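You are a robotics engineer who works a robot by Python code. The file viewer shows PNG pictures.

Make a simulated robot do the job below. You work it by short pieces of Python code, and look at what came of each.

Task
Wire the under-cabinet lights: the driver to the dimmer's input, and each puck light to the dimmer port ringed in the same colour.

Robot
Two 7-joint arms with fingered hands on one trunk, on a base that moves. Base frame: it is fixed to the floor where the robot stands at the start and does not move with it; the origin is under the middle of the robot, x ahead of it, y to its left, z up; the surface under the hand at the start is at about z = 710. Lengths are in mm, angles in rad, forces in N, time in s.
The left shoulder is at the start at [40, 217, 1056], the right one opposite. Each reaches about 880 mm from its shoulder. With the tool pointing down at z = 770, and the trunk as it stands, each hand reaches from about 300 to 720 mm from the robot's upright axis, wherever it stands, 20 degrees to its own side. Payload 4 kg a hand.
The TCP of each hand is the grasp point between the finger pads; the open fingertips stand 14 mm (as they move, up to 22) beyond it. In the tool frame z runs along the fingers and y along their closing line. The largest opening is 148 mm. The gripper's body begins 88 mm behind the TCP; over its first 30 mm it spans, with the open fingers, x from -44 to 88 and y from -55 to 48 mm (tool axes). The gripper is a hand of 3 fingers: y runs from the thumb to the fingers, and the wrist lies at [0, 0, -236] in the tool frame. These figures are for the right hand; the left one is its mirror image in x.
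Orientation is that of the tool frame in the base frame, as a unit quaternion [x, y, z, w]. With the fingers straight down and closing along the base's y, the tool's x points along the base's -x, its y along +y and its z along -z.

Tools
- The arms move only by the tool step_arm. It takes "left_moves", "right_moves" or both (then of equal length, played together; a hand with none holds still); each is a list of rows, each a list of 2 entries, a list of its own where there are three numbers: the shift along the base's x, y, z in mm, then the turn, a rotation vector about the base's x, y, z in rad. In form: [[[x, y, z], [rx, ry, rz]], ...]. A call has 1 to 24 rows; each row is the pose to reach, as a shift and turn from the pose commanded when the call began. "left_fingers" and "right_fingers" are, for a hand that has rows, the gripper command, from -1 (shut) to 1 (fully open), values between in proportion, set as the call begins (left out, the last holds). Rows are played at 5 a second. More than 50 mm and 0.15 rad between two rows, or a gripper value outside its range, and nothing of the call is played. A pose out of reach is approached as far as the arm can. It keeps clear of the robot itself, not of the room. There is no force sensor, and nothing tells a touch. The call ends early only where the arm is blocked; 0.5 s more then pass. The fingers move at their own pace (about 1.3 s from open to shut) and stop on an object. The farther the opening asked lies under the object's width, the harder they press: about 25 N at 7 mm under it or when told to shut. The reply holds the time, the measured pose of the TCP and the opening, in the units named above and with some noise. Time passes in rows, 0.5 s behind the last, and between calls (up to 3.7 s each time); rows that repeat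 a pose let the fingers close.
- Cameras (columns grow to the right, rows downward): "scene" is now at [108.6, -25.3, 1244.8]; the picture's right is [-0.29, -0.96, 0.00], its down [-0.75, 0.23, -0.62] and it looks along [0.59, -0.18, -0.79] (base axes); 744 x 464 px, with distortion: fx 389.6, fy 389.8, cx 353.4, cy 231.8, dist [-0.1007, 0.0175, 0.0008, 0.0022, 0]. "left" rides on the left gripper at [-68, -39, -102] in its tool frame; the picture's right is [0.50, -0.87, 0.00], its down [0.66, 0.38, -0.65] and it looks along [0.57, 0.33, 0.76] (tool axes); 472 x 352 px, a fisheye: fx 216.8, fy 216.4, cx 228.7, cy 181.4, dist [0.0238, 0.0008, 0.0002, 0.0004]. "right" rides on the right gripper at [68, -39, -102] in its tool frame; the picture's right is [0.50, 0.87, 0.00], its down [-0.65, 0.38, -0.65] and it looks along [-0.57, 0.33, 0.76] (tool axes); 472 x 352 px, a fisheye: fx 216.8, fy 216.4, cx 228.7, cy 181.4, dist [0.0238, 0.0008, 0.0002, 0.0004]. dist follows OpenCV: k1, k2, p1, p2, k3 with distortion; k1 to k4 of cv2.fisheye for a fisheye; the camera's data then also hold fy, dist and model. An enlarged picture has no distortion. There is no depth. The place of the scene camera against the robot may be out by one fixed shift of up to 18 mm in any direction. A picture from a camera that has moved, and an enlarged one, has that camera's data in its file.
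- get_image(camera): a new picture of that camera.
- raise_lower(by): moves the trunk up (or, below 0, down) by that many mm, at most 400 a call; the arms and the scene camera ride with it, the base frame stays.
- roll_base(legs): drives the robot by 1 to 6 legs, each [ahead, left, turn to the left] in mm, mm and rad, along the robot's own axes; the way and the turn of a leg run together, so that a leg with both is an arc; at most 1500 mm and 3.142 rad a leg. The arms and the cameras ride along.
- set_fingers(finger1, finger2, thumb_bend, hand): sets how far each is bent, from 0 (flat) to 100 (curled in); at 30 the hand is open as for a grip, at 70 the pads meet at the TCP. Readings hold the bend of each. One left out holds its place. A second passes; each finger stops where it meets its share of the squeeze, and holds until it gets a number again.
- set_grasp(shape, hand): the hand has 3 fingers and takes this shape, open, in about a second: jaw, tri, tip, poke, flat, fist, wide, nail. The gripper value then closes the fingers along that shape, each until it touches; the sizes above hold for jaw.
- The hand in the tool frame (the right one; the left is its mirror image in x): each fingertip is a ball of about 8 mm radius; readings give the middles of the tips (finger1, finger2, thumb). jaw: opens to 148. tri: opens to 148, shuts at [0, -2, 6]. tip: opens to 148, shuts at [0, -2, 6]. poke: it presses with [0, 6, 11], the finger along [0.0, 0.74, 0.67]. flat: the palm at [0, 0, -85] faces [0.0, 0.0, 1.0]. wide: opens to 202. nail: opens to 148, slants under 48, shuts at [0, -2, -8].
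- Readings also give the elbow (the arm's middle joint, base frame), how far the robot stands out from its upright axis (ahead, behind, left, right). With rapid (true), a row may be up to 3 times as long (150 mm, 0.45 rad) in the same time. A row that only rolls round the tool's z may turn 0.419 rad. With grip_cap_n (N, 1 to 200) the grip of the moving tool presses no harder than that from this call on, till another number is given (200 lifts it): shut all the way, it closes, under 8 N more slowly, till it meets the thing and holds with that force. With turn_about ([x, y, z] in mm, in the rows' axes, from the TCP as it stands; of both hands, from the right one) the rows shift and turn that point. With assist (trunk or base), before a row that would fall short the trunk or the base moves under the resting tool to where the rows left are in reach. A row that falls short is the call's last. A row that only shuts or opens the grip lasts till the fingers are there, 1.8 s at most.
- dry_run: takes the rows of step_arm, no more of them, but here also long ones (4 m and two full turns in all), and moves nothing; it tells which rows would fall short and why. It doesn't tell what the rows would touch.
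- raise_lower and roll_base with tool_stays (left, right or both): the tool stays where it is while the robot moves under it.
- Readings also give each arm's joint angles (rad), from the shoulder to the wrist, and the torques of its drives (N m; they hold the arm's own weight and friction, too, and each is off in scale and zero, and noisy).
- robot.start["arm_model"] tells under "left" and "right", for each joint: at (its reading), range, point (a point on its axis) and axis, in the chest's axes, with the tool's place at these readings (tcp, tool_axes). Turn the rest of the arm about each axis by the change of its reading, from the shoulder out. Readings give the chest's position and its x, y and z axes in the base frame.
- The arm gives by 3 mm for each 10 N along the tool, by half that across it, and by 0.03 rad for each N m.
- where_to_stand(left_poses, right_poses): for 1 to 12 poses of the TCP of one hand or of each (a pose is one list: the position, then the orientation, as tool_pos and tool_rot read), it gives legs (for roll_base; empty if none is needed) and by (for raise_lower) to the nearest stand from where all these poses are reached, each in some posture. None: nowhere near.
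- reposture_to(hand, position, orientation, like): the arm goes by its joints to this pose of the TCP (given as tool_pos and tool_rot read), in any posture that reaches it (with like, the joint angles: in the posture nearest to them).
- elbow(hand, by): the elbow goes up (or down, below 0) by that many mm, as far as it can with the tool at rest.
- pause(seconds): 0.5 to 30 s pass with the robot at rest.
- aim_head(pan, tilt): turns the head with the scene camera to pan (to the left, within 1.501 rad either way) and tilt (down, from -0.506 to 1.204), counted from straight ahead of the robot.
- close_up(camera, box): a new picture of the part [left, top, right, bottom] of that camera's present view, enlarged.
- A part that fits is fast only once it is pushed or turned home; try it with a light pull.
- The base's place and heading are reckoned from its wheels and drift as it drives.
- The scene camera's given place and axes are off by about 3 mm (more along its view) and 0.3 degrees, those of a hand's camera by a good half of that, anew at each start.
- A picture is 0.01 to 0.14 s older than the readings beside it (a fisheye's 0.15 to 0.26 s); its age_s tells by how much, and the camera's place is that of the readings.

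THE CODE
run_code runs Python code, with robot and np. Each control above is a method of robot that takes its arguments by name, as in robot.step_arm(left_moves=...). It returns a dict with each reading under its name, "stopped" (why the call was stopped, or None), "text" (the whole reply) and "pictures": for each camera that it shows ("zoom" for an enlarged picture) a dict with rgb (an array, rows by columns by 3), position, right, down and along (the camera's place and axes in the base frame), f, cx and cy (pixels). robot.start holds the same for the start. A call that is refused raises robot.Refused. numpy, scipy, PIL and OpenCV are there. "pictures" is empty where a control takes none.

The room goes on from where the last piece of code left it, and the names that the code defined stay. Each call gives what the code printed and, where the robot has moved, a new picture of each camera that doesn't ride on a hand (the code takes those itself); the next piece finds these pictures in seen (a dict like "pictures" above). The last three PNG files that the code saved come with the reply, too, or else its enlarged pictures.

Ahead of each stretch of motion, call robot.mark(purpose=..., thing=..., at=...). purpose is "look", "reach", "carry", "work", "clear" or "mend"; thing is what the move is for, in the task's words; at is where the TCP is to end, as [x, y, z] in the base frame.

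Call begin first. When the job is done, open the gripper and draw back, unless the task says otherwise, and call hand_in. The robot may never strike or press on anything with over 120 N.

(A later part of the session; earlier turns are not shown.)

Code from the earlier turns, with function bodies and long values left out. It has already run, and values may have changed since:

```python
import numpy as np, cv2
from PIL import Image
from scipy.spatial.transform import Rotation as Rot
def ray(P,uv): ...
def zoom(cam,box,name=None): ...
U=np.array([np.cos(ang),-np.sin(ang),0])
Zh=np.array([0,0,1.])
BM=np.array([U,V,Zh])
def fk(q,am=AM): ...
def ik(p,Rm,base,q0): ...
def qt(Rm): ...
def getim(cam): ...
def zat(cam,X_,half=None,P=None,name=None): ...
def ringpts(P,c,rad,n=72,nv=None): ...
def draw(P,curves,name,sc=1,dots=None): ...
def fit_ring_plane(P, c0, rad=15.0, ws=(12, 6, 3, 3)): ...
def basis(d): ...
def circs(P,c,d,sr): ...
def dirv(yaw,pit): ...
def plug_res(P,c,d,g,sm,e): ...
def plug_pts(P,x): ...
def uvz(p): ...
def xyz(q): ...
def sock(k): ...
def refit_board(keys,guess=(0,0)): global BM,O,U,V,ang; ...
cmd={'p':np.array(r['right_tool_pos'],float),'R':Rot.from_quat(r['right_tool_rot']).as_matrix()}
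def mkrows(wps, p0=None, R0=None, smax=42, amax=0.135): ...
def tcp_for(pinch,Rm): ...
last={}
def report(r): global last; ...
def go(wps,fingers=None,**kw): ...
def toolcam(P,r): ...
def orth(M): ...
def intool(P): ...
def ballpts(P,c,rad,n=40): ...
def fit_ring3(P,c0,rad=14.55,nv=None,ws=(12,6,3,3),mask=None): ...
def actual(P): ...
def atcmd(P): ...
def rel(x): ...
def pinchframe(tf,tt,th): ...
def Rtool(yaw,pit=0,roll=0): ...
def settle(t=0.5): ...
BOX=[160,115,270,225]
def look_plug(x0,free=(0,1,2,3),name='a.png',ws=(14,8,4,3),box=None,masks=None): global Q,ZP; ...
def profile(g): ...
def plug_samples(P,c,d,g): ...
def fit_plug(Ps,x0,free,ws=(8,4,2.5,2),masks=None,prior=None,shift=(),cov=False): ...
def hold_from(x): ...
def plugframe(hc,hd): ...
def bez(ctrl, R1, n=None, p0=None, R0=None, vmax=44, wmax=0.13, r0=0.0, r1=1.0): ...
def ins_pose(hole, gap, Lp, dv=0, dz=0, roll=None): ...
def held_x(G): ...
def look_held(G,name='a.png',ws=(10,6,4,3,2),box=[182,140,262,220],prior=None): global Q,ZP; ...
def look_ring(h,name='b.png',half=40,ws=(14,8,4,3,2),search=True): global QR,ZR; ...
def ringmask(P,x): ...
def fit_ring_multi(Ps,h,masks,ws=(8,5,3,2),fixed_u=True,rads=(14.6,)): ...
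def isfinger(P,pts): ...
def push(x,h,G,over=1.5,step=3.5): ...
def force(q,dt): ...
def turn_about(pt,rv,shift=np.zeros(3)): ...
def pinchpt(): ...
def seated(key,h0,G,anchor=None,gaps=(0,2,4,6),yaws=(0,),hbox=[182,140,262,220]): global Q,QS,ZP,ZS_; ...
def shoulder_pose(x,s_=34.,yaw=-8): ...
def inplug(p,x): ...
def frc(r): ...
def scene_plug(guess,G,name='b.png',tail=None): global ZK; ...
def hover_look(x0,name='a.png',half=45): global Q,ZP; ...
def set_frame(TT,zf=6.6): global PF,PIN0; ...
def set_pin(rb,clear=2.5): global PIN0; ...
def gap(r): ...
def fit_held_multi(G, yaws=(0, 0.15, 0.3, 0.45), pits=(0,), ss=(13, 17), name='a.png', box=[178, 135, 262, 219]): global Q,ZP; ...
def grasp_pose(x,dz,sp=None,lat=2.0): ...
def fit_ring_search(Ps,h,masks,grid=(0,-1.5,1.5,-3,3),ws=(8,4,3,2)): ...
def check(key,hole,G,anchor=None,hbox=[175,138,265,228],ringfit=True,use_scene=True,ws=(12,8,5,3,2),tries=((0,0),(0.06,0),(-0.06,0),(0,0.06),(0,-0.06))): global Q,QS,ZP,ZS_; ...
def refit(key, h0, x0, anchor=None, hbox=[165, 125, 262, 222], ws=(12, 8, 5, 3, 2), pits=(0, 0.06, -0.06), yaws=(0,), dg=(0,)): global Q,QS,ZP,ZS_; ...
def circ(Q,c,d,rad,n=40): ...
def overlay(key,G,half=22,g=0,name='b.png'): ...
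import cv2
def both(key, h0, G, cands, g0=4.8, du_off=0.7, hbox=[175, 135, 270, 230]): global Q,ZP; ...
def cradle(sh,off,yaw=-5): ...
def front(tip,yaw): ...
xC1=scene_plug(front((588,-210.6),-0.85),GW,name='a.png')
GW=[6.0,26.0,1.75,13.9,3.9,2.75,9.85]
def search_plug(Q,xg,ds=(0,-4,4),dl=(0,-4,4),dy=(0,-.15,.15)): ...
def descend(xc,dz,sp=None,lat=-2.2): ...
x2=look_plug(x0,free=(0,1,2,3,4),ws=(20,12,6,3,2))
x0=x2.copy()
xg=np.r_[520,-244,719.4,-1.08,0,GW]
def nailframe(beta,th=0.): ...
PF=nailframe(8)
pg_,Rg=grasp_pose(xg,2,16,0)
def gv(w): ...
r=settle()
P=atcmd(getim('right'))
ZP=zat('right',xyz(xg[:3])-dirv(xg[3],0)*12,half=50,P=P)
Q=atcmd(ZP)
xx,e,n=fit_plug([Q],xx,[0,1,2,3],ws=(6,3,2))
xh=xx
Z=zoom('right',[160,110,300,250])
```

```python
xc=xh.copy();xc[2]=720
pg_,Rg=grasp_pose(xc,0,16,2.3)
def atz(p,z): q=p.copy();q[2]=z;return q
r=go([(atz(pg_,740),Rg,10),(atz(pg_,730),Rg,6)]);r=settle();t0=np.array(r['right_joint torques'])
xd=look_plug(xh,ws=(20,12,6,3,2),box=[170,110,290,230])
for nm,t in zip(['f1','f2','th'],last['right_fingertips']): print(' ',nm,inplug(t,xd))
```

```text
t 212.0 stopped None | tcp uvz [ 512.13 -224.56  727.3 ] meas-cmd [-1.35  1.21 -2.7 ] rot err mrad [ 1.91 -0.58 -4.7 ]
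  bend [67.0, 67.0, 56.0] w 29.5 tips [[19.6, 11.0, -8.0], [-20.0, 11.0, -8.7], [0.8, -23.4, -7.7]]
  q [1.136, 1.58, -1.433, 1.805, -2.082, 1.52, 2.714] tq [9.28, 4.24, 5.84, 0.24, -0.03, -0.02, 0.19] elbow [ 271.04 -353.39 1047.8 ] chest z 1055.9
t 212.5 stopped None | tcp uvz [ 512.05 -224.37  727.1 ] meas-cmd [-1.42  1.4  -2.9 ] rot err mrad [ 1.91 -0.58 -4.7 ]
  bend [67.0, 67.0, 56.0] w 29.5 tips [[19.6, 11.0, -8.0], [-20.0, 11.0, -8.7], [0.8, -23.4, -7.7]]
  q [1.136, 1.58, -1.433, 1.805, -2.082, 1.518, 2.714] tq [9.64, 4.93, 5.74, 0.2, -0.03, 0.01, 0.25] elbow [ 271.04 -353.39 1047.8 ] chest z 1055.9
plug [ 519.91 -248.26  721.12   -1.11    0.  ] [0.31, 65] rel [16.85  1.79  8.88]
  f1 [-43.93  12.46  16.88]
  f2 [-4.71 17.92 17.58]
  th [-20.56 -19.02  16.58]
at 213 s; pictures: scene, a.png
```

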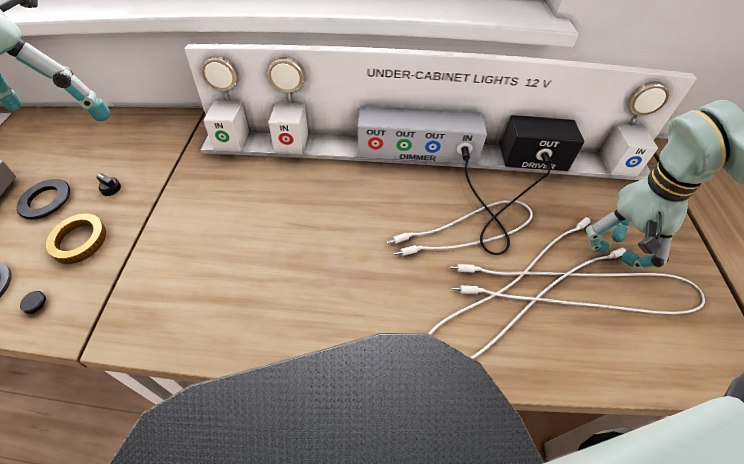

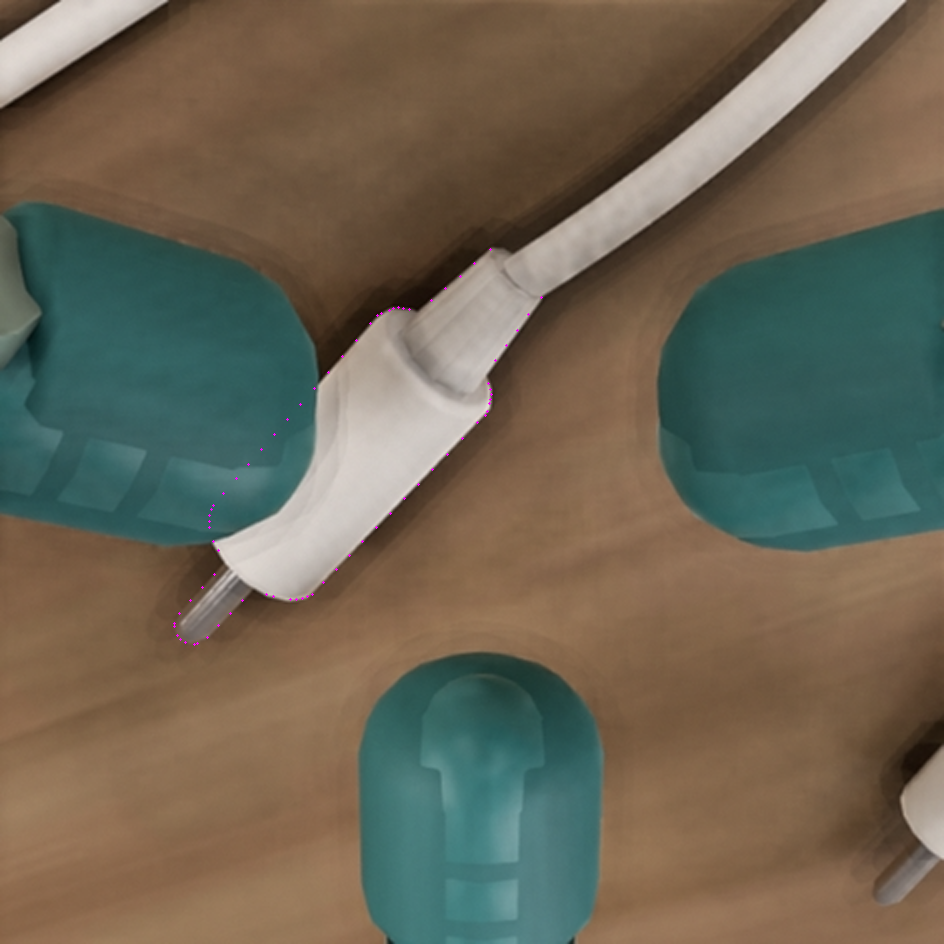

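```python
r=go([(cmd['p']-Zh*8,cmd['R'],4)]);print(frc(r))
for i in range(4):
    if frc(r)[2]<-2.5: break
    r=go([(cmd['p']-Zh*3,cmd['R'],4)]);print(cmd['p'][2],frc(r))
r=settle();print(frc(r))
xd=look_plug(xd,ws=(20,12,6,3,2),box=[170,110,290,230])
for nm,t in zip(['f1','f2','th'],last['right_fingertips']): print(' ',nm,inplug(t,xd))
```

```text
t 213.3 stopped None | tcp uvz [ 511.31 -224.13  722.7 ] meas-cmd [-2.17  1.64  0.7 ] rot err mrad [ 1.91 -0.58 -4.7 ]
  bend [67.0, 67.0, 56.0] w 29.5 tips [[19.6, 11.0, -8.0], [-20.0, 11.0, -8.7], [0.8, -23.4, -7.7]]
  q [1.124, 1.574, -1.442, 1.796, -2.077, 1.492, 2.721] tq [10.09, 4.45, 5.61, -0.08, 0.08, -0.05, 0.26] elbow [ 273.99 -351.89 1044.2 ] chest z 1055.9
[ 0.2  0.6 -0.6]
t 214.0 stopped None | tcp uvz [ 512.42 -223.69  718.2 ] meas-cmd [-1.05  2.08 -0.8 ] rot err mrad [ 1.91 -0.58 -4.7 ]
  bend [67.0, 67.0, 56.0] w 29.5 tips [[19.6, 11.0, -8.0], [-20.0, 11.0, -8.7], [0.8, -23.4, -7.7]]
  q [1.117, 1.569, -1.447, 1.792, -2.075, 1.477, 2.73] tq [9.77, 5.0, 6.05, 0.32, -0.03, -0.01, 0.22] elbow [ 280.25 -348.95 1046.9 ] chest z 1055.9
719.0 [0.08 0.09 0.83]
t 214.5 stopped None | tcp uvz [ 511.33 -222.83  715.4 ] meas-cmd [-2.15  2.94 -0.6 ] rot err mrad [ 1.91 -0.58 -4.7 ]
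  bend [67.0, 67.0, 56.0] w 29.5 tips [[19.6, 11.0, -8.0], [-20.0, 11.0, -8.7], [0.8, -23.4, -7.7]]
  q [1.112, 1.566, -1.45, 1.791, -2.075, 1.468, 2.735] tq [9.21, 4.78, 5.34, 0.07, 0.05, 0.0, 0.25] elbow [ 277.04 -349.81 1046.3 ] chest z 1055.9
716.0 [-0.05  0.27 -1.34]
t 215.2 stopped None | tcp uvz [ 511.66 -223.67  711.5 ] meas-cmd [-1.81  2.1  -1.5 ] rot err mrad [ 1.91 -0.58 -4.7 ]
  bend [67.0, 67.0, 56.0] w 29.5 tips [[19.6, 11.0, -8.0], [-20.0, 11.0, -8.7], [0.8, -23.4, -7.7]]
  q [1.107, 1.564, -1.454, 1.787, -2.072, 1.459, 2.738] tq [9.96, 5.23, 5.92, 0.46, -0.02, -0.08, 0.25] elbow [ 282.03 -350.18 1043.  ] chest z 1055.9
713.0 [0.29 0.25 0.58]
t 215.7 stopped None | tcp uvz [ 511.72 -222.46  709.7 ] meas-cmd [-1.76  3.31 -0.3 ] rot err mrad [ 1.91 -0.58 -4.7 ]
  bend [67.0, 67.0, 56.0] w 29.6 tips [[19.6, 11.0, -8.0], [-20.0, 11.0, -8.7], [0.8, -23.4, -7.7]]
  q [1.103, 1.56, -1.456, 1.785, -2.072, 1.45, 2.744] tq [9.2, 4.69, 5.81, -0.18, 0.04, -0.11, 0.08] elbow [ 276.5  -349.81 1047.4 ] chest z 1055.9
710.0 [ 0.44  0.48 -0.73]
t 216.2 stopped None | tcp uvz [ 511.92 -222.7   709.4 ] meas-cmd [-1.55  3.07 -0.6 ] rot err mrad [ 0.   0.  -4.7]
  bend [67.0, 67.0, 55.0] w 30.1 tips [[19.6, 11.0, -8.0], [-20.0, 11.0, -8.7], [0.8, -23.4, -7.7]]
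  q [1.101, 1.56, -1.456, 1.784, -2.072, 1.449, 2.742] tq [8.83, 4.81, 5.52, -0.9, 0.01, -0.04, 0.2] elbow [ 276.5  -349.81 1047.4 ] chest z 1055.9
[ 0.2  -0.06 -1.41]
plug [ 519.47 -248.67  720.25   -1.11    0.  ] [0.25, 77] rel [ 17.02   2.38 -10.25]
  f1 [-44.1   13.04  -2.25]
  f2 [-4.88 18.51 -1.55]
  th [-20.73 -18.44  -2.55]
at 216 s; pictures: scene, a.png
```

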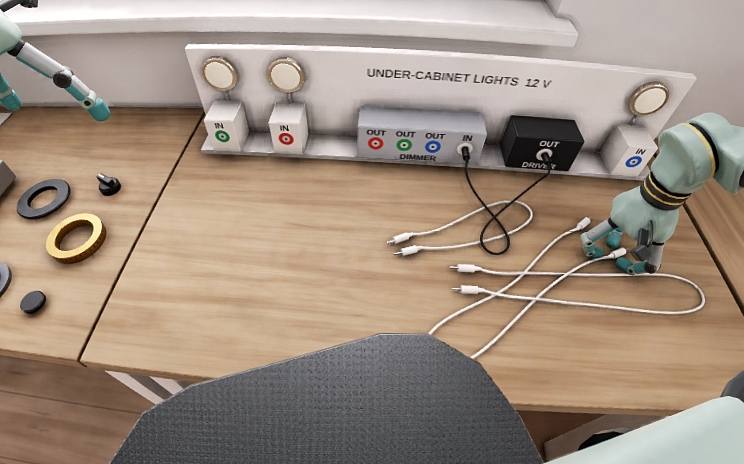

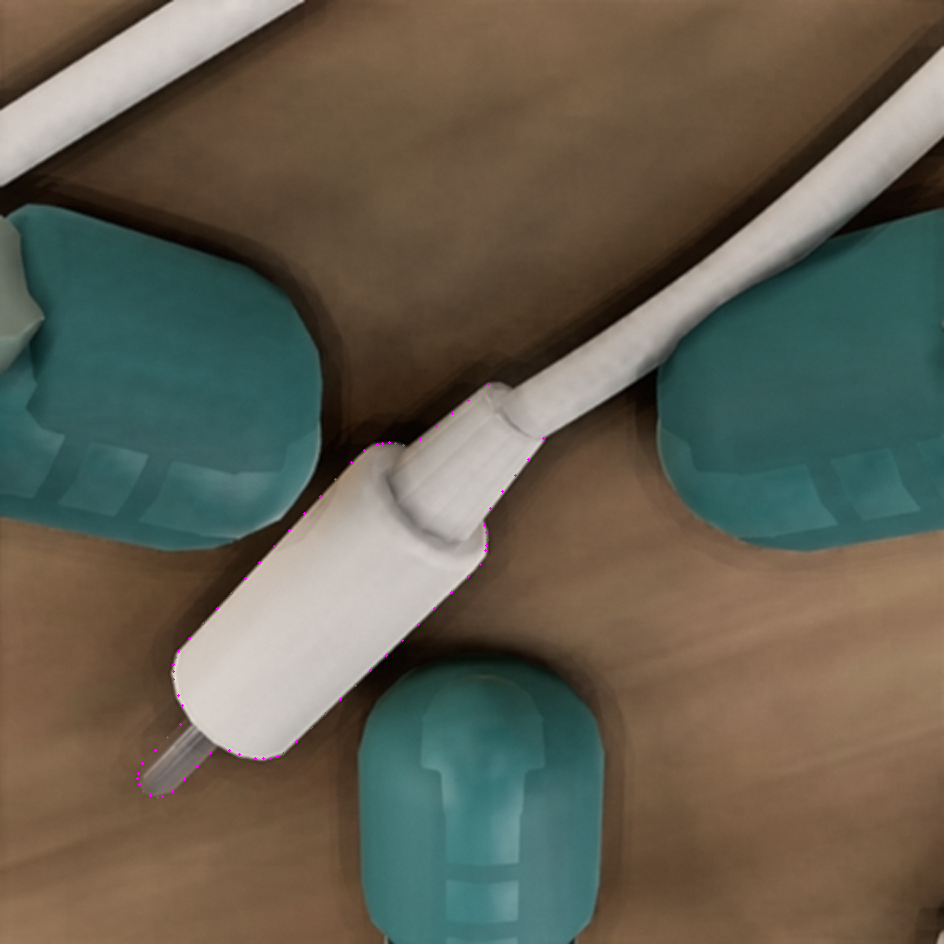

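```python
r=go([(cmd['p']-Zh*2,cmd['R'],4)]);print(frc(r))
if frc(r)[2]>-2.0: r=go([(cmd['p']-Zh*2,cmd['R'],4)]);print(frc(r))
r=go([(cmd['p'],cmd['R'])],fingers=-1,grip_cap_n=5);r=settle();print(frc(r))
x0=xd.copy()
x2=look_plug(x0,free=(0,1,2,3,4),ws=(30,20,12,6,3,2),box=[170,110,290,230])
for nm,t in zip(['f1','f2','th'],last['right_fingertips']): print(' ',nm,inplug(t,x2))
```

```text
t 216.8 stopped None | tcp uvz [ 511.73 -223.32  709.2 ] meas-cmd [-1.74  2.45  1.2 ] rot err mrad [ 1.33 -2.49 -4.7 ]
  bend [67.0, 67.0, 55.0] w 30.6 tips [[19.2, 11.2, -8.8], [-20.8, 11.2, -9.2], [0.8, -23.4, -7.7]]
  q [1.1, 1.56, -1.456, 1.782, -2.07, 1.445, 2.742] tq [7.59, 4.67, 4.08, -1.05, -0.13, -0.08, 0.14] elbow [ 276.5  -349.81 1047.4 ] chest z 1055.2
[ 0.49 -0.66 -6.02]
t 217.7 stopped None | tcp uvz [ 511.88 -223.69  709.3 ] meas-cmd [-1.59  2.08  1.3 ] rot err mrad [ 1.33 -2.49 -4.7 ]
  bend [72.0, 71.0, 59.0] w 16.2 tips [[11.5, 7.5, -9.1], [-13.6, 8.2, -8.1], [0.3, -16.5, -7.9]]
  q [1.1, 1.56, -1.456, 1.78, -2.07, 1.445, 2.742] tq [7.86, 4.93, 4.59, -0.4, 0.0, 0.07, 0.28] elbow [ 276.5  -349.81 1047.4 ] chest z 1055.1
t 218.2 stopped None | tcp uvz [ 512.01 -222.67  709.2 ] meas-cmd [-1.46  3.1   1.2 ] rot err mrad [ 3.83 -1.16 -4.7 ]
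  bend [74.0, 71.0, 57.0] w 14.8 tips [[7.3, 5.7, -8.2], [-13.7, 7.9, -9.4], [-0.3, -17.8, -8.8]]
  q [1.1, 1.559, -1.456, 1.782, -2.068, 1.443, 2.742] tq [8.23, 5.05, 4.25, -0.65, -0.22, 0.11, 0.22] elbow [ 278.34 -351.98 1042.8 ] chest z 1055.1
[-0.21 -1.37 -4.22]
plug [ 523.68 -248.9   718.39   -0.97   -0.02] [0.2, 58] rel [ 18.92   1.36 -10.72]
  f1 [-32.1   10.37  -2.74]
  f2 [-11.13  12.56  -1.18]
  th [-24.52 -13.14  -2.01]
at 219 s; pictures: scene, a.png
```

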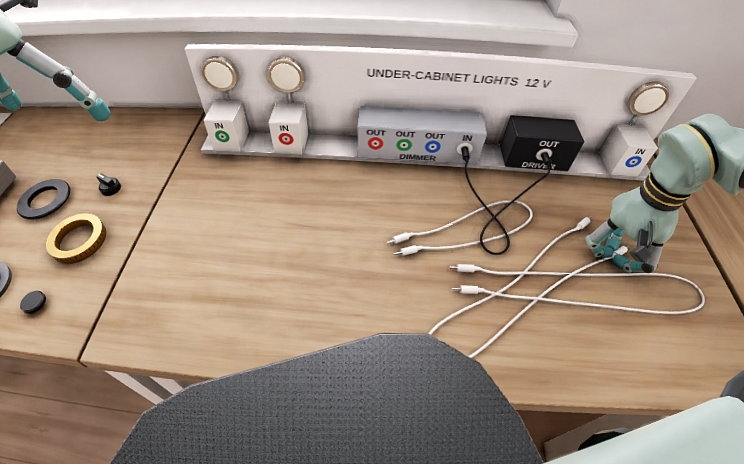

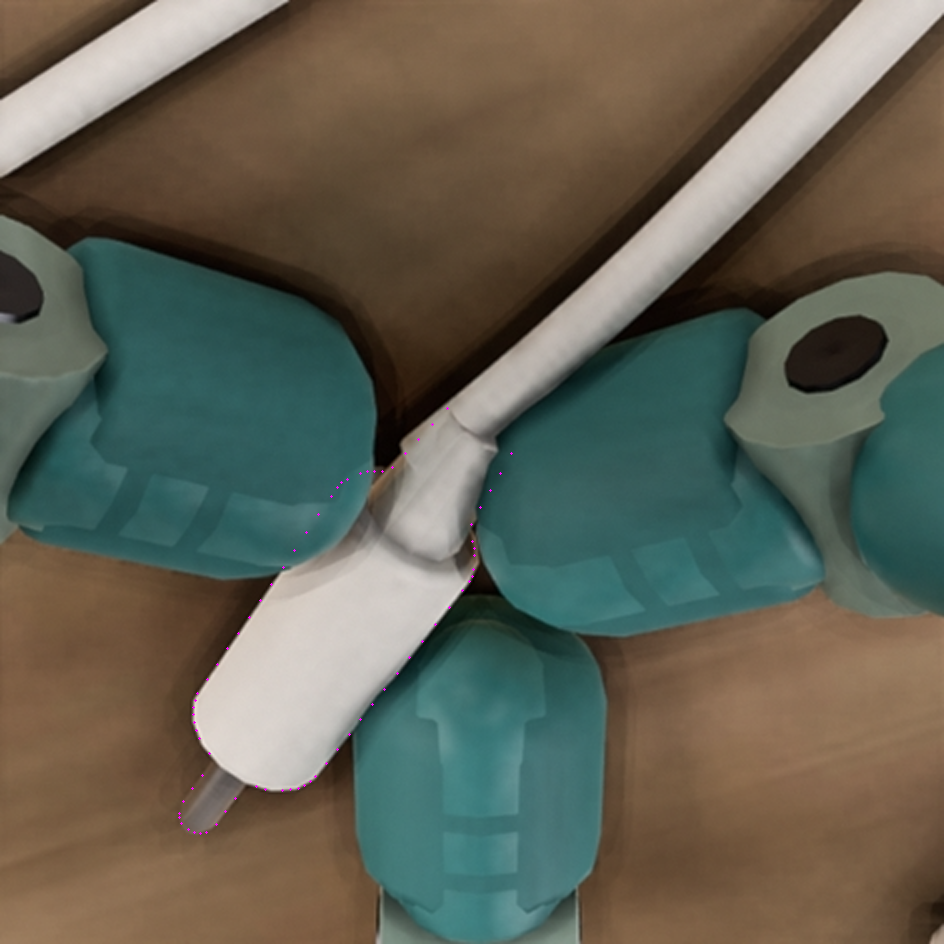

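```python
print(BOX)
def ray_plane(Z,uv,x=10.):
    T=intool(Z);d=T['along']+T['right']*(uv[0]-T['cx'])/T['f']+T['down']*(uv[1]-T['cy'])/T['f']
    return T['position']+d*(x-T['position'][0])/d[0]
ZB=zoom('right',BOX);ZN=zoom('right',[170,110,290,230]);ZH_=zoom('right',[175,138,265,228])
for nm,Z,uv,tip in [('set63',ZB,(158,267),(0.1,-16.5,-0.3)),('jaw',ZB,(263,276),(0.4,-12.4,6.2)),('nail',ZN,(14,287),(-0.3,-17.8,-8.8)),('hold',ZH_,(223,136),(0.4,-7.6,3.3))]:
    for xp in (8,10):
        h=ray_plane(Z,np.array(uv)/2,xp);dd=np.array(tip)-h;print(nm,xp,h,'link',np.hypot(dd[1],dd[2]).round(1),'slant deg',np.degrees(np.arctan2(dd[2],dd[1])).round(1))
# outline of the thumb in the nail picture, put on its middle plane
for uv in [(95,238),(200,265),(305,297),(345,325),(372,380),(377,450),(365,510),(330,555),(230,578),(20,530)]: print(uv,ray_plane(ZN,np.array(uv)/2,0)[1:])
print('set63');
for uv in [(225,192),(430,225),(490,265),(520,330),(527,400),(505,470),(465,508),(380,525),(195,515)]: print(uv,ray_plane(ZB,np.array(uv)/2,0)[1:])
```

```text
[160, 115, 270, 225]
set63 8 [  8.   -34.07 -11.44] link 20.8 slant deg 32.4
set63 10 [ 10.   -34.23 -14.46] link 22.7 slant deg 38.6
jaw 8 [  8.   -27.97  -7.43] link 20.7 slant deg 41.2
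jaw 10 [ 10.   -28.33 -10.58] link 23.1 slant deg 46.5
nail 8 [  8.   -36.8  -13.96] link 19.7 slant deg 15.2
nail 10 [ 10.   -36.87 -16.9 ] link 20.7 slant deg 23.0
hold 8 [  8.   -23.87  -9.15] link 20.5 slant deg 37.4
hold 10 [ 10.   -24.37 -12.25] link 22.9 slant deg 42.8
(95, 238) [-32.31   8.5 ]
(200, 265) [-23.88  11.64]
(305, 297) [-14.67  14.3 ]
(345, 325) [-10.82  13.01]
(372, 380) [-7.98  6.96]
(377, 450) [-7.12 -1.98]
(365, 510) [-7.78 -9.79]
(330, 555) [-10.23 -16.33]
(230, 578) [-17.17 -22.72]
(20, 530) [-30.9  -26.06]
set63
(225, 192) [-30.74  13.36]
(430, 225) [-14.73  22.63]
(490, 265) [-9.21 21.09]
(520, 330) [-6.21 13.88]
(527, 400) [-5.31  5.11]
(505, 470) [-6.76 -4.37]
(465, 508) [ -9.55 -10.35]
(380, 525) [-15.29 -15.65]
(195, 515) [-26.7  -21.69]
at 219 s; pictures: 688_zoom.png, 689_zoom.png, 690_zoom.png
```

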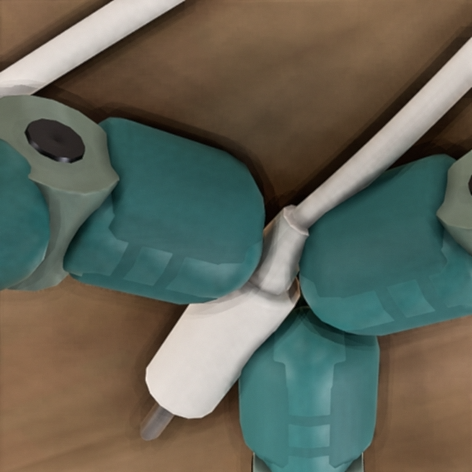

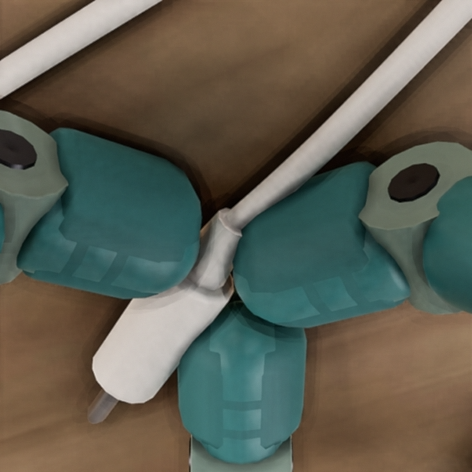

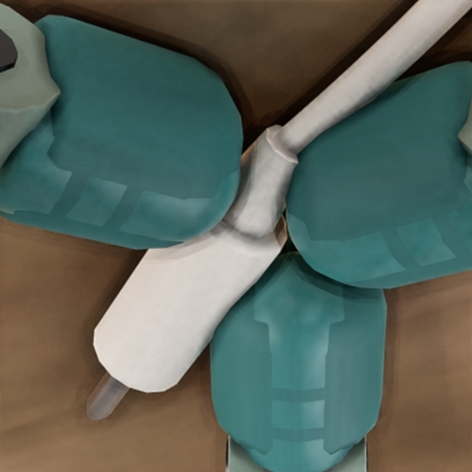

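```python
S=getim('scene');Image.fromarray(cv2.resize(S['rgb'],None,fx=2,fy=2,interpolation=cv2.INTER_CUBIC)).save('s.png')
P=getim('right');Image.fromarray(cv2.resize(P['rgb'],None,fx=2,fy=2,interpolation=cv2.INTER_CUBIC)).save('r.png')
```

```text
at 219 s; pictures: s.png, r.png
```

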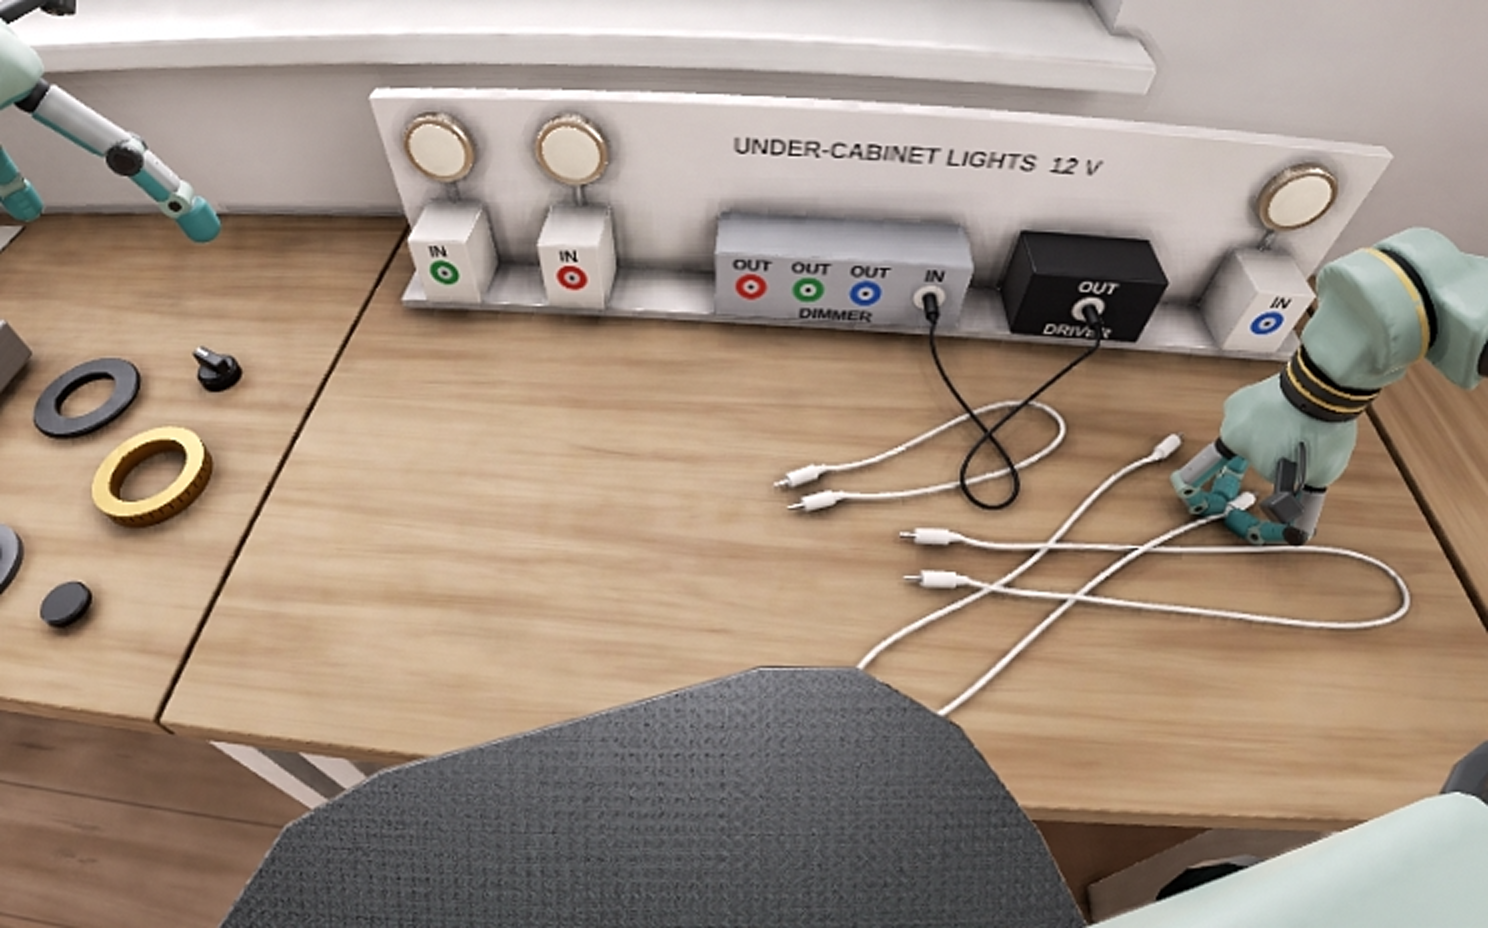

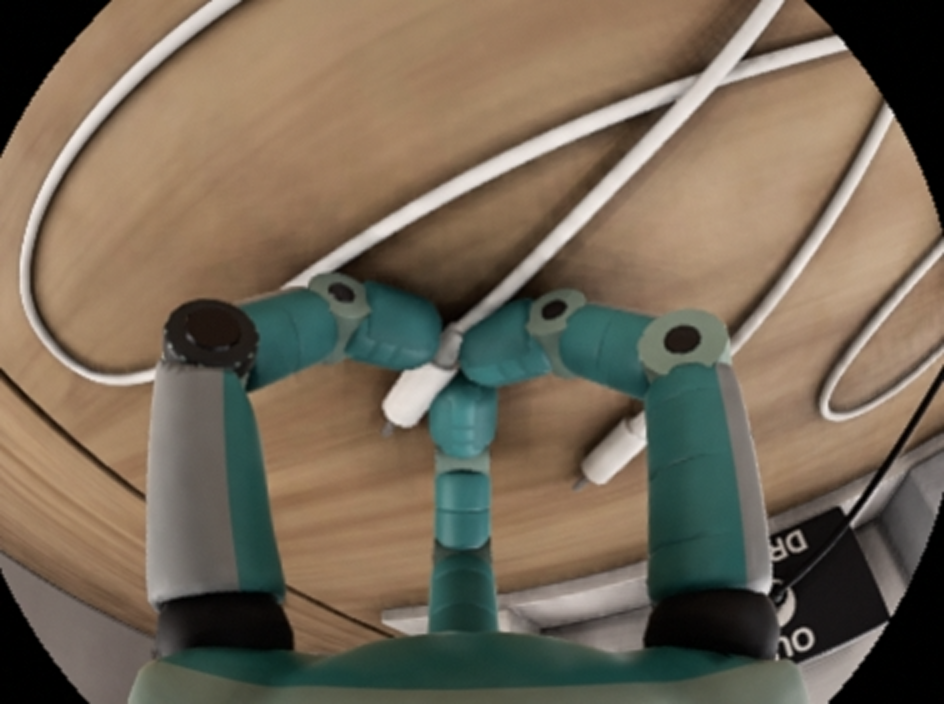

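```python
Zl=zoom('right',[60,115,260,315],'a.png');Zr_=zoom('right',[210,115,410,315],'b.png')
print(Zl['rgb'].shape,{k:v for k,v in Zl.items() if k!='rgb'})
PLf=getim('left');Image.fromarray(cv2.resize(PLf['rgb'],None,fx=2,fy=2,interpolation=cv2.INTER_CUBIC)).save('c.png')
```

```text
(472, 472, 3) {'position': array([ 337.4, -339. ,  810.5]), 'right': array([ 0.74,  0.67, -0.  ]), 'down': array([ 0.51, -0.56,  0.65]), 'along': array([ 0.44, -0.48, -0.76]), 'f': 360.5, 'cx': 412.2, 'cy': 143.4, 'age_s': 0.247}
at 219 s; pictures: a.png, b.png, c.png
```

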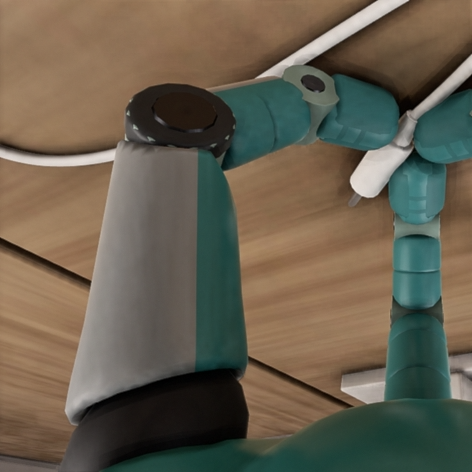

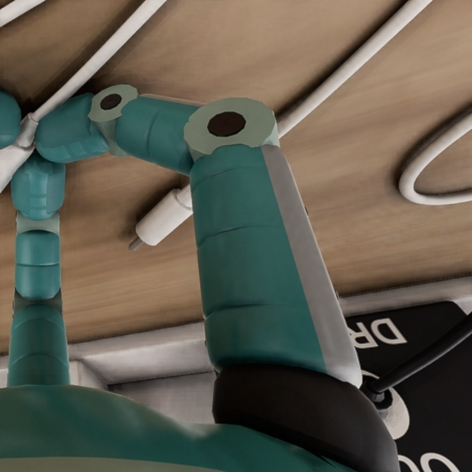

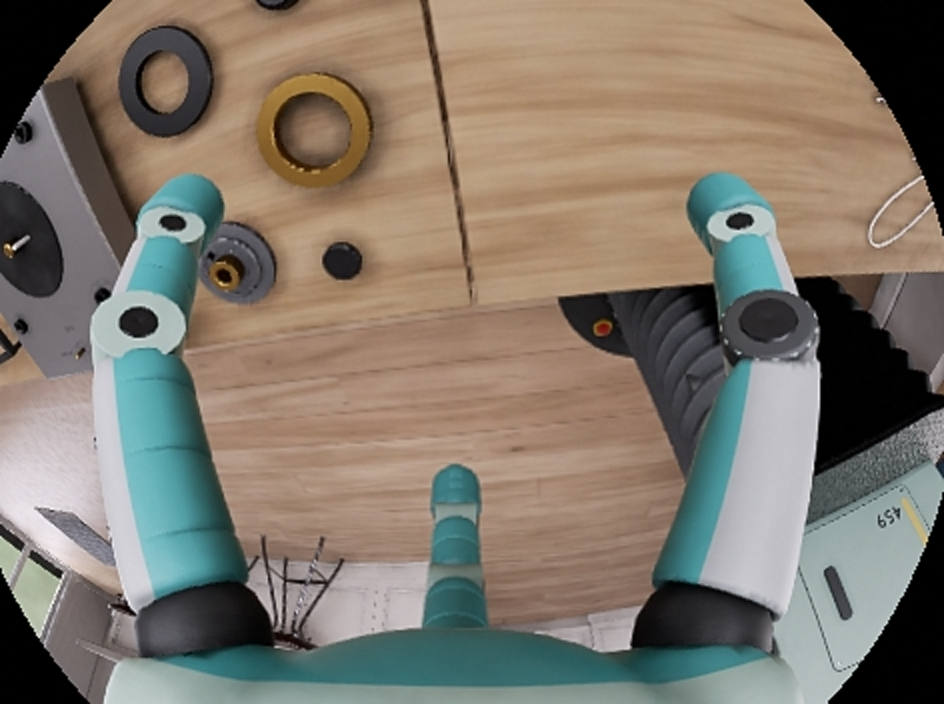

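```python
def fplane(T,uv,az,w):
    # point on the side face of a finger at azimuth az (tool frame), w towards the camera -> (r,z)
    e=np.array([np.cos(az),np.sin(az),0]);n=np.array([-e[1],e[0],0]);n=n*np.sign(n@T['position'])
    d=ray(T,uv);p=T['position']+d*(w-n@T['position'])/(n@d);return np.array([p@e,p[2]])
Pn=getim('right');Tn=intool(Pn)
To=intool(PLf)  # mirror the left picture
def mir(uv): return np.array([2*PLf['cx']-uv[0],uv[1]])
AZ={'th':-np.pi/2,'f1':np.pi/6,'f2':5*np.pi/6}
for w1,w2 in ((7,9),(8,10),(9,11),(10,12)):
    print('w',w1,w2)
    for nm,T_,az,ud,um,tip in [('nail th',Tn,AZ['th'],np.array([341,293])/2-.25,np.array([207,330])/2-.25,(17.8,-8.8)),('nail f1',Tn,AZ['f1'],np.array([555,307])/2-.25,np.array([682,341])/2-.25,(9.3,-8.2)),
        ('open th',To,AZ['th'],mir(np.array([739,220])/2-.25),mir(np.array([769,318])/2-.25),(81.6,5.7)),('open f1',To,AZ['f1'],mir(np.array([172,222])/2-.25),mir(np.array([138,322])/2-.25),(82,6))]:
        a=fplane(T_,ud,az,w1);b=fplane(T_,um,az,w2);tp=np.array(tip)
        print('  ',nm,'DIP',a,'PIP',b,'len',round(np.linalg.norm(tp-a),1),round(np.linalg.norm(a-b),1),'slant',np.degrees(np.arctan2((tp-a)[1],-(tp-a)[0])).round(1),np.degrees(np.arctan2((a-b)[1],-(a-b)[0])).round(1))
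for k in ['ZF','ZF2','ZF3','ZF4','ZF5','ZF6','ZF7','ZB','ZN','ZH_']:
    z=globals()[k];print(k,z['rgb'].shape,z['f'],z['cx'],z['cy'])
ims=[cv2.resize(globals()[k]['rgb'],(400,400)) for k in ['ZF','ZF2','ZF3','ZF4','ZF5','ZF6','ZF7','ZB','ZN','ZH_']]
Image.fromarray(np.vstack([np.hstack(ims[:4]),np.hstack(ims[4:8]),np.hstack(ims[8:]+[ims[0]*0]*2)])).save('a.png')
```

```text
w 7 9
   nail th DIP [ 36.54 -13.43] PIP [ 57.77 -44.56] len 19.3 37.7 slant 13.9 55.7
   nail f1 DIP [ 31.39 -15.9 ] PIP [ 52.68 -44.7 ] len 23.4 35.8 slant 19.2 53.5
   open th DIP [ 82.54 -12.91] PIP [ 68.96 -47.96] len 18.6 37.6 slant 87.1 111.2
   open f1 DIP [ 83.41 -14.9 ] PIP [ 70.23 -49.97] len 20.9 37.5 slant 86.2 110.6
w 8 10
   nail th DIP [ 36.58 -14.88] PIP [ 57.45 -45.53] len 19.7 37.1 slant 17.9 55.8
   nail f1 DIP [ 31.52 -17.32] PIP [ 52.45 -45.67] len 24.0 35.2 slant 22.3 53.6
   open th DIP [ 81.83 -14.37] PIP [ 68.45 -48.87] len 20.1 37.0 slant 89.3 111.2
   open f1 DIP [ 82.68 -16.33] PIP [ 69.71 -50.86] len 22.3 36.9 slant 88.3 110.6
w 9 11
   nail th DIP [ 36.62 -16.33] PIP [ 57.13 -46.51] len 20.3 36.5 slant 21.8 55.8
   nail f1 DIP [ 31.65 -18.73] PIP [ 52.23 -46.65] len 24.7 34.7 slant 25.2 53.6
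   open th DIP [ 81.12 -15.83] PIP [ 67.94 -49.79] len 21.5 36.4 slant 91.3 111.2
   open f1 DIP [ 81.96 -17.76] PIP [ 69.18 -51.74] len 23.8 36.3 slant 90.1 110.6
w 10 12
   nail th DIP [ 36.66 -17.78] PIP [ 56.81 -47.48] len 20.9 35.9 slant 25.5 55.8
   nail f1 DIP [ 31.78 -20.15] PIP [ 52.   -47.62] len 25.5 34.1 slant 28.0 53.6
   open th DIP [ 80.4  -17.29] PIP [ 67.43 -50.7 ] len 23.0 35.8 slant 93.0 111.2
   open f1 DIP [ 81.23 -19.2 ] PIP [ 68.66 -52.63] len 25.2 35.7 slant 91.7 110.6
ZF (472, 472, 3) 435.4 259.7 199.3
ZF2 (472, 472, 3) 435.4 259.7 199.3
ZF3 (472, 472, 3) 435.4 259.7 199.3
ZF4 (472, 472, 3) 435.4 259.7 199.3
ZF5 (472, 472, 3) 435.4 259.7 199.3
ZF6 (472, 472, 3) 435.4 259.7 199.3
ZF7 (472, 472, 3) 568.0 231.5 303.5
ZB (472, 472, 3) 877.5 296.7 286.7
ZN (472, 472, 3) 802.7 230.4 282.6
ZH_ (472, 472, 3) 1099.0 282.6 227.2
at 219 s; pictures: a.png
```

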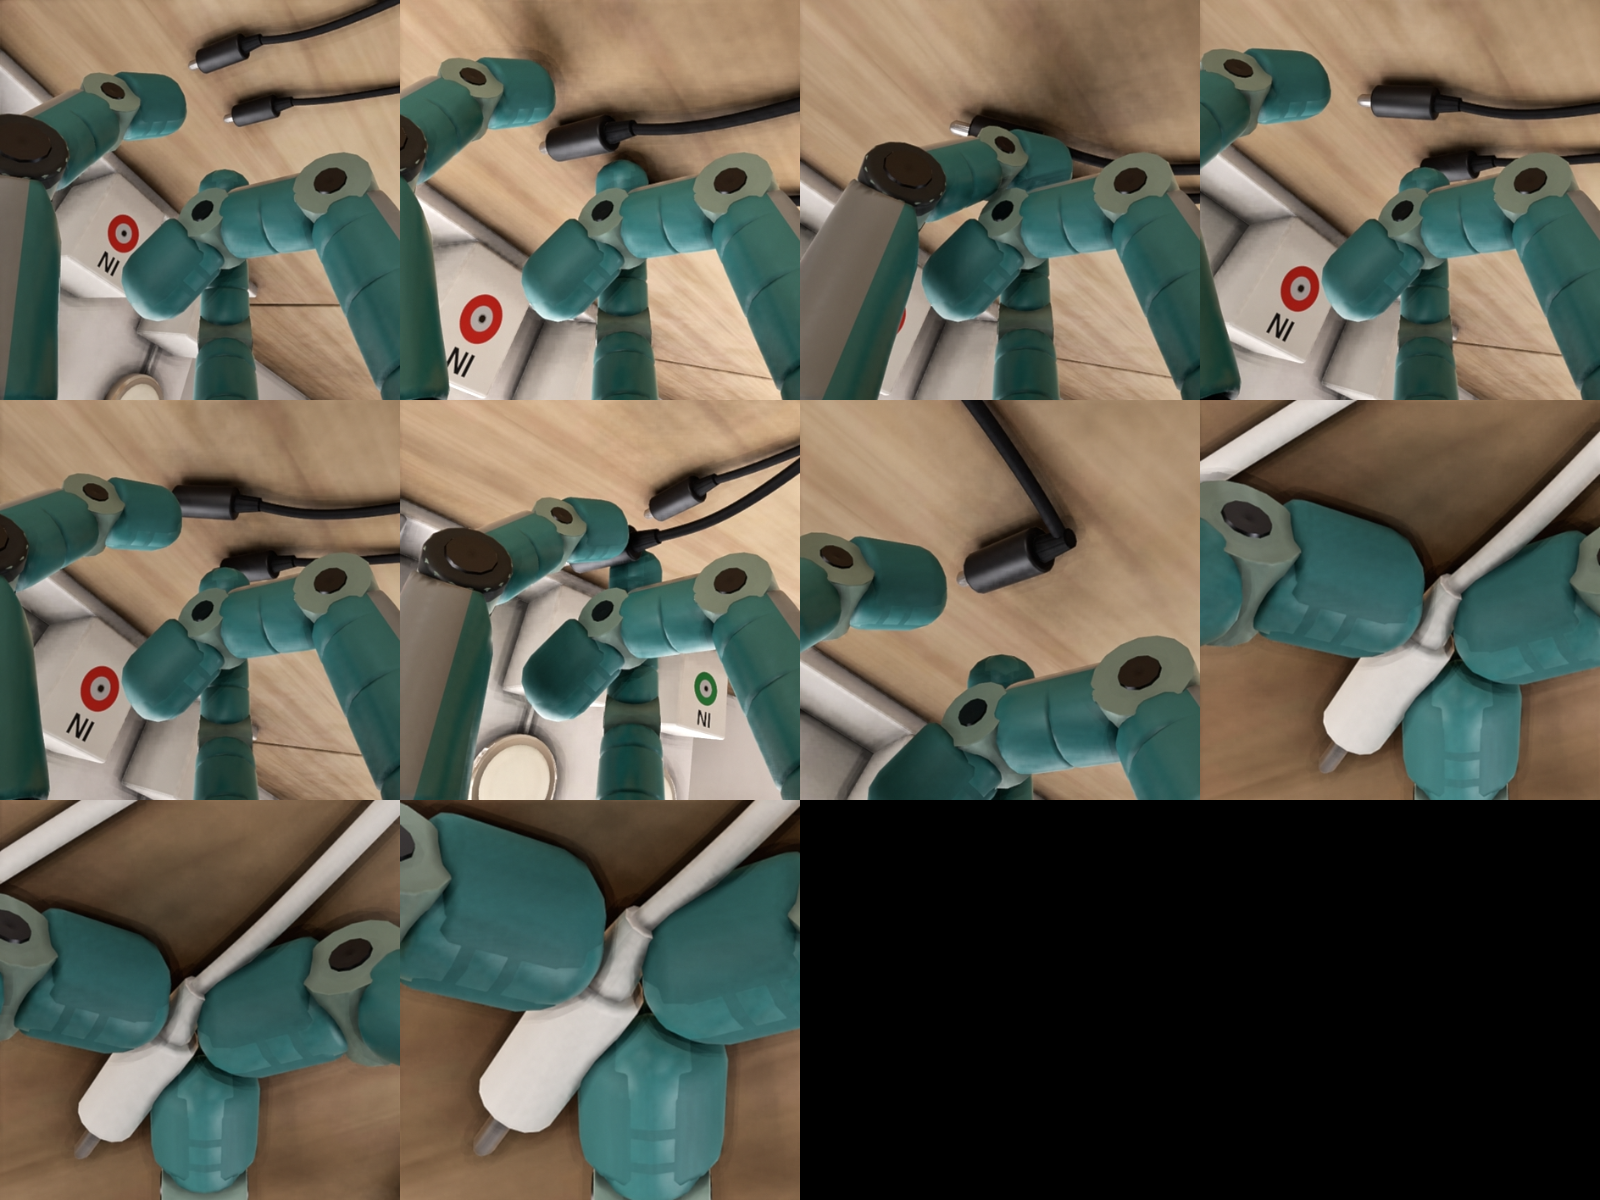

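```python
FT=np.array([np.cos(np.pi/6),.5,0]);LT=np.array([.5,-np.cos(np.pi/6),0])
def topframe(th):
    t=np.radians(th);d=np.cos(t)*FT+np.sin(t)*Zh;return np.array([d,LT,np.cross(d,LT)]).T
PFt=topframe(49);PINt=-FT*7.9+Zh*8
def Rt_(yaw,F=None):
    d=dirv(yaw,0);l=np.cross(Zh,d);return np.array([d,l,Zh]).T@(PFt if F is None else F).T
def gp(x,s=20.5,dz=0.): 
    Rm=Rt_(x[3]);return xyz(x[:3])-dirv(x[3],0)*s+Zh*dz-Rm@PINt,Rm
def basenow():
    c=last['chest position'];return [c[0],c[1],last['robot x, y, heading'][2],c[2]]
qn=np.array(last['right_joint angles']);bs=basenow()
def chain(poses,q,n=12):
    pa,Ra=poses[0]
    for nm,(pb,Rb) in poses[1:]:
        rv=Rot.from_matrix(Rb@Ra.T).as_rotvec();worst=0
        for t in np.arange(1,n+1)/n:
            q,e=ik(pa+(pb-pa)*t,Rot.from_rotvec(rv*t).as_matrix()@Ra,bs,q);worst=max(worst,e)
        pts=fk(q)[2];b3=np.array([bs[0],bs[1],bs[3]])
        print(nm,q,'err',round(worst,1),'rv',np.round(rv@BM.T,2),'elbow',uvz(pts[3]+b3),'wrist',uvz(pts[5]+b3));pa,Ra=pb,Rb
    return q
pC2=gp(x2);pC1=gp(xC1);ppb=gp(np.r_[uvz(sock('pb')),0]);pbl=gp(np.r_[uvz(sock('blue')),0])
print(x2[:4],xC1[:4],uvz(cmd['p']))
up=(cmd['p']+Zh*60,cmd['R'])
chain([(cmd['p'],cmd['R']),('up',up),('C2 hover',(pC2[0]+Zh*40,pC2[1])),('C2',pC2),('pb',ppb),('C1',pC1),('blue',pbl)],qn)
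print(robot.dry_run(right_moves=mkrows([up,(pC2[0]+Zh*40,pC2[1]),pC2],smax=200,amax=0.3))['text'])
```

```text
[ 523.68 -248.9   718.39   -0.97] [ 582.13 -201.38  720.2    -0.85] [ 513.47 -225.77  708.  ]
up [ 1.19  1.59 -1.37  1.81 -2.11  1.67  2.63] err 0.0 rv [0. 0. 0.] elbow [ 272.51 -353.18 1053.52] wrist [ 515.07 -223.74 1003.61]
C2 hover [ 2.92  2.52 -1.82  1.85 -2.81  2.24  2.95] err 265.5 rv [ 0.38 -1.07 -2.41] elbow [ 153.76 -262.71  782.35] wrist [ 324.24 -398.39  957.31]
C2 [ 2.92  2.52 -1.88  1.74 -2.81  2.19  2.95] err 268.3 rv [0. 0. 0.] elbow [ 155.18 -261.7   781.67] wrist [ 342.61 -408.04  928.42]
pb [ 2.92  2.16 -2.52  1.17 -1.65  0.99  2.95] err 253.0 rv [-0.   -0.    0.97] elbow [ 216.38 -320.34  868.6 ] wrist [ 475.92 -423.9   868.3 ]
C1 [ 2.23  1.79 -2.52  2.13  1.07 -1.37  2.95] err 175.6 rv [-0.   -0.   -0.85] elbow [ 218.25 -369.19  999.  ] wrist [ 426.52 -191.2   943.99]
blue [ 0.56  0.54 -0.44  1.93  0.75 -1.94  2.5 ] err 107.3 rv [0.   0.   0.85] elbow [ 361.1  -115.48  800.78] wrist [504.64  85.58 931.37]
right hand would fall short: row 4, 5, 6, 7, 8, 9, 10, 11 (row 4: joint 5, 7 at its end (1 is at the shoulder); short by 1.0 mm and 0.105 rad; another posture of the arm reaches the last pose; with assist the robot looks for a place from which the rows are in reach)
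right fingertips at the last pose, as now bent (base frame): [[386.0, -397.0, 740.0], [375.0, -392.0, 731.0], [397.0, -386.0, 729.0]]
at 219 s; pictures: scene
```

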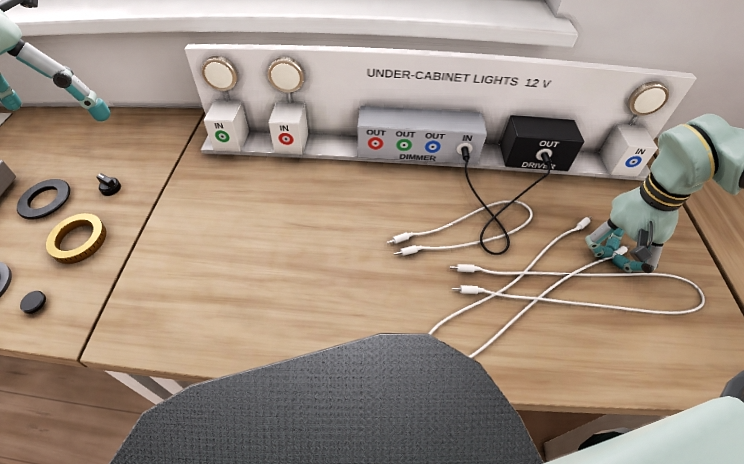

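```python
Rz=lambda a:Rot.from_euler('z',a).as_matrix()
mid=(up[0],Rz(1.9)@cmd['R'])
q_=chain([(cmd['p'],cmd['R']),('up',up),('mid',mid),('C2 hover',(pC2[0]+Zh*40,pC2[1])),('C2',pC2),('pb',ppb),('C1',pC1),('blue',pbl)],qn)
t=robot.dry_run(right_moves=mkrows([up,mid,(pC2[0]+Zh*40,pC2[1]),pC2,(ppb[0]-U*40,ppb[1]),ppb,pC1,(pbl[0]-U*40,pbl[1]),pbl],smax=300,amax=0.45))['text'];print(t)
```

```text
up [ 1.19  1.59 -1.37  1.81 -2.11  1.67  2.63] err 0.0 rv [0. 0. 0.] elbow [ 272.51 -353.18 1053.52] wrist [ 515.07 -223.74 1003.61]
mid [ 1.17  1.59 -1.36  1.81 -2.11  1.67  0.73] err 0.0 rv [0.  0.  1.9] elbow [ 272.53 -353.17 1053.61] wrist [ 515.07 -223.72 1003.61]
C2 hover [ 2.01  1.25 -2.52  2.11 -2.81  1.96 -0.38] err 49.4 rv [-0.93  0.27  1.64] elbow [ 361.38 -291.57 1090.36] wrist [473.78 -77.93 949.63]
C2 [ 1.87  1.21 -2.52  2.05 -2.81  1.85 -0.25] err 49.3 rv [0. 0. 0.] elbow [ 376.81 -278.06 1077.11] wrist [473.84 -78.18 907.64]
pb [ 2.12  1.67 -2.47  1.57 -2.31  0.52 -1.52] err 53.4 rv [-0.   -0.    0.97] elbow [ 248.78 -362.21 1027.08] wrist [ 506.25 -310.88  931.39]
C1 [-1.1   2.47 -0.    2.11 -2.81  1.35  0.52] err 29.2 rv [-0.   -0.   -0.85] elbow [ 448.5  -134.47 1159.53] wrist [452.17 -53.74 892.04]
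blue [-1.1   2.52  0.45  1.94 -2.81  1.   -0.13] err 24.8 rv [0.   0.   0.85] elbow [ 453.26 -105.94 1170.57] wrist [514.86  65.78 958.91]
right hand would fall short: row 10, 11, 12, 13, 14, 15, 16, 17, 18, 19, 20, 21 (row 10: joint 5, 7 at its end (1 is at the shoulder); short by 1.0 mm and 2.217 rad; another posture of the arm reaches the last pose; with assist the robot looks for a place from which the rows are in reach)
right fingertips at the last pose, as now bent (base frame): [[658.0, -171.0, 787.0], [648.0, -177.0, 778.0], [656.0, -155.0, 777.0]]
at 219 s; pictures: scene
```

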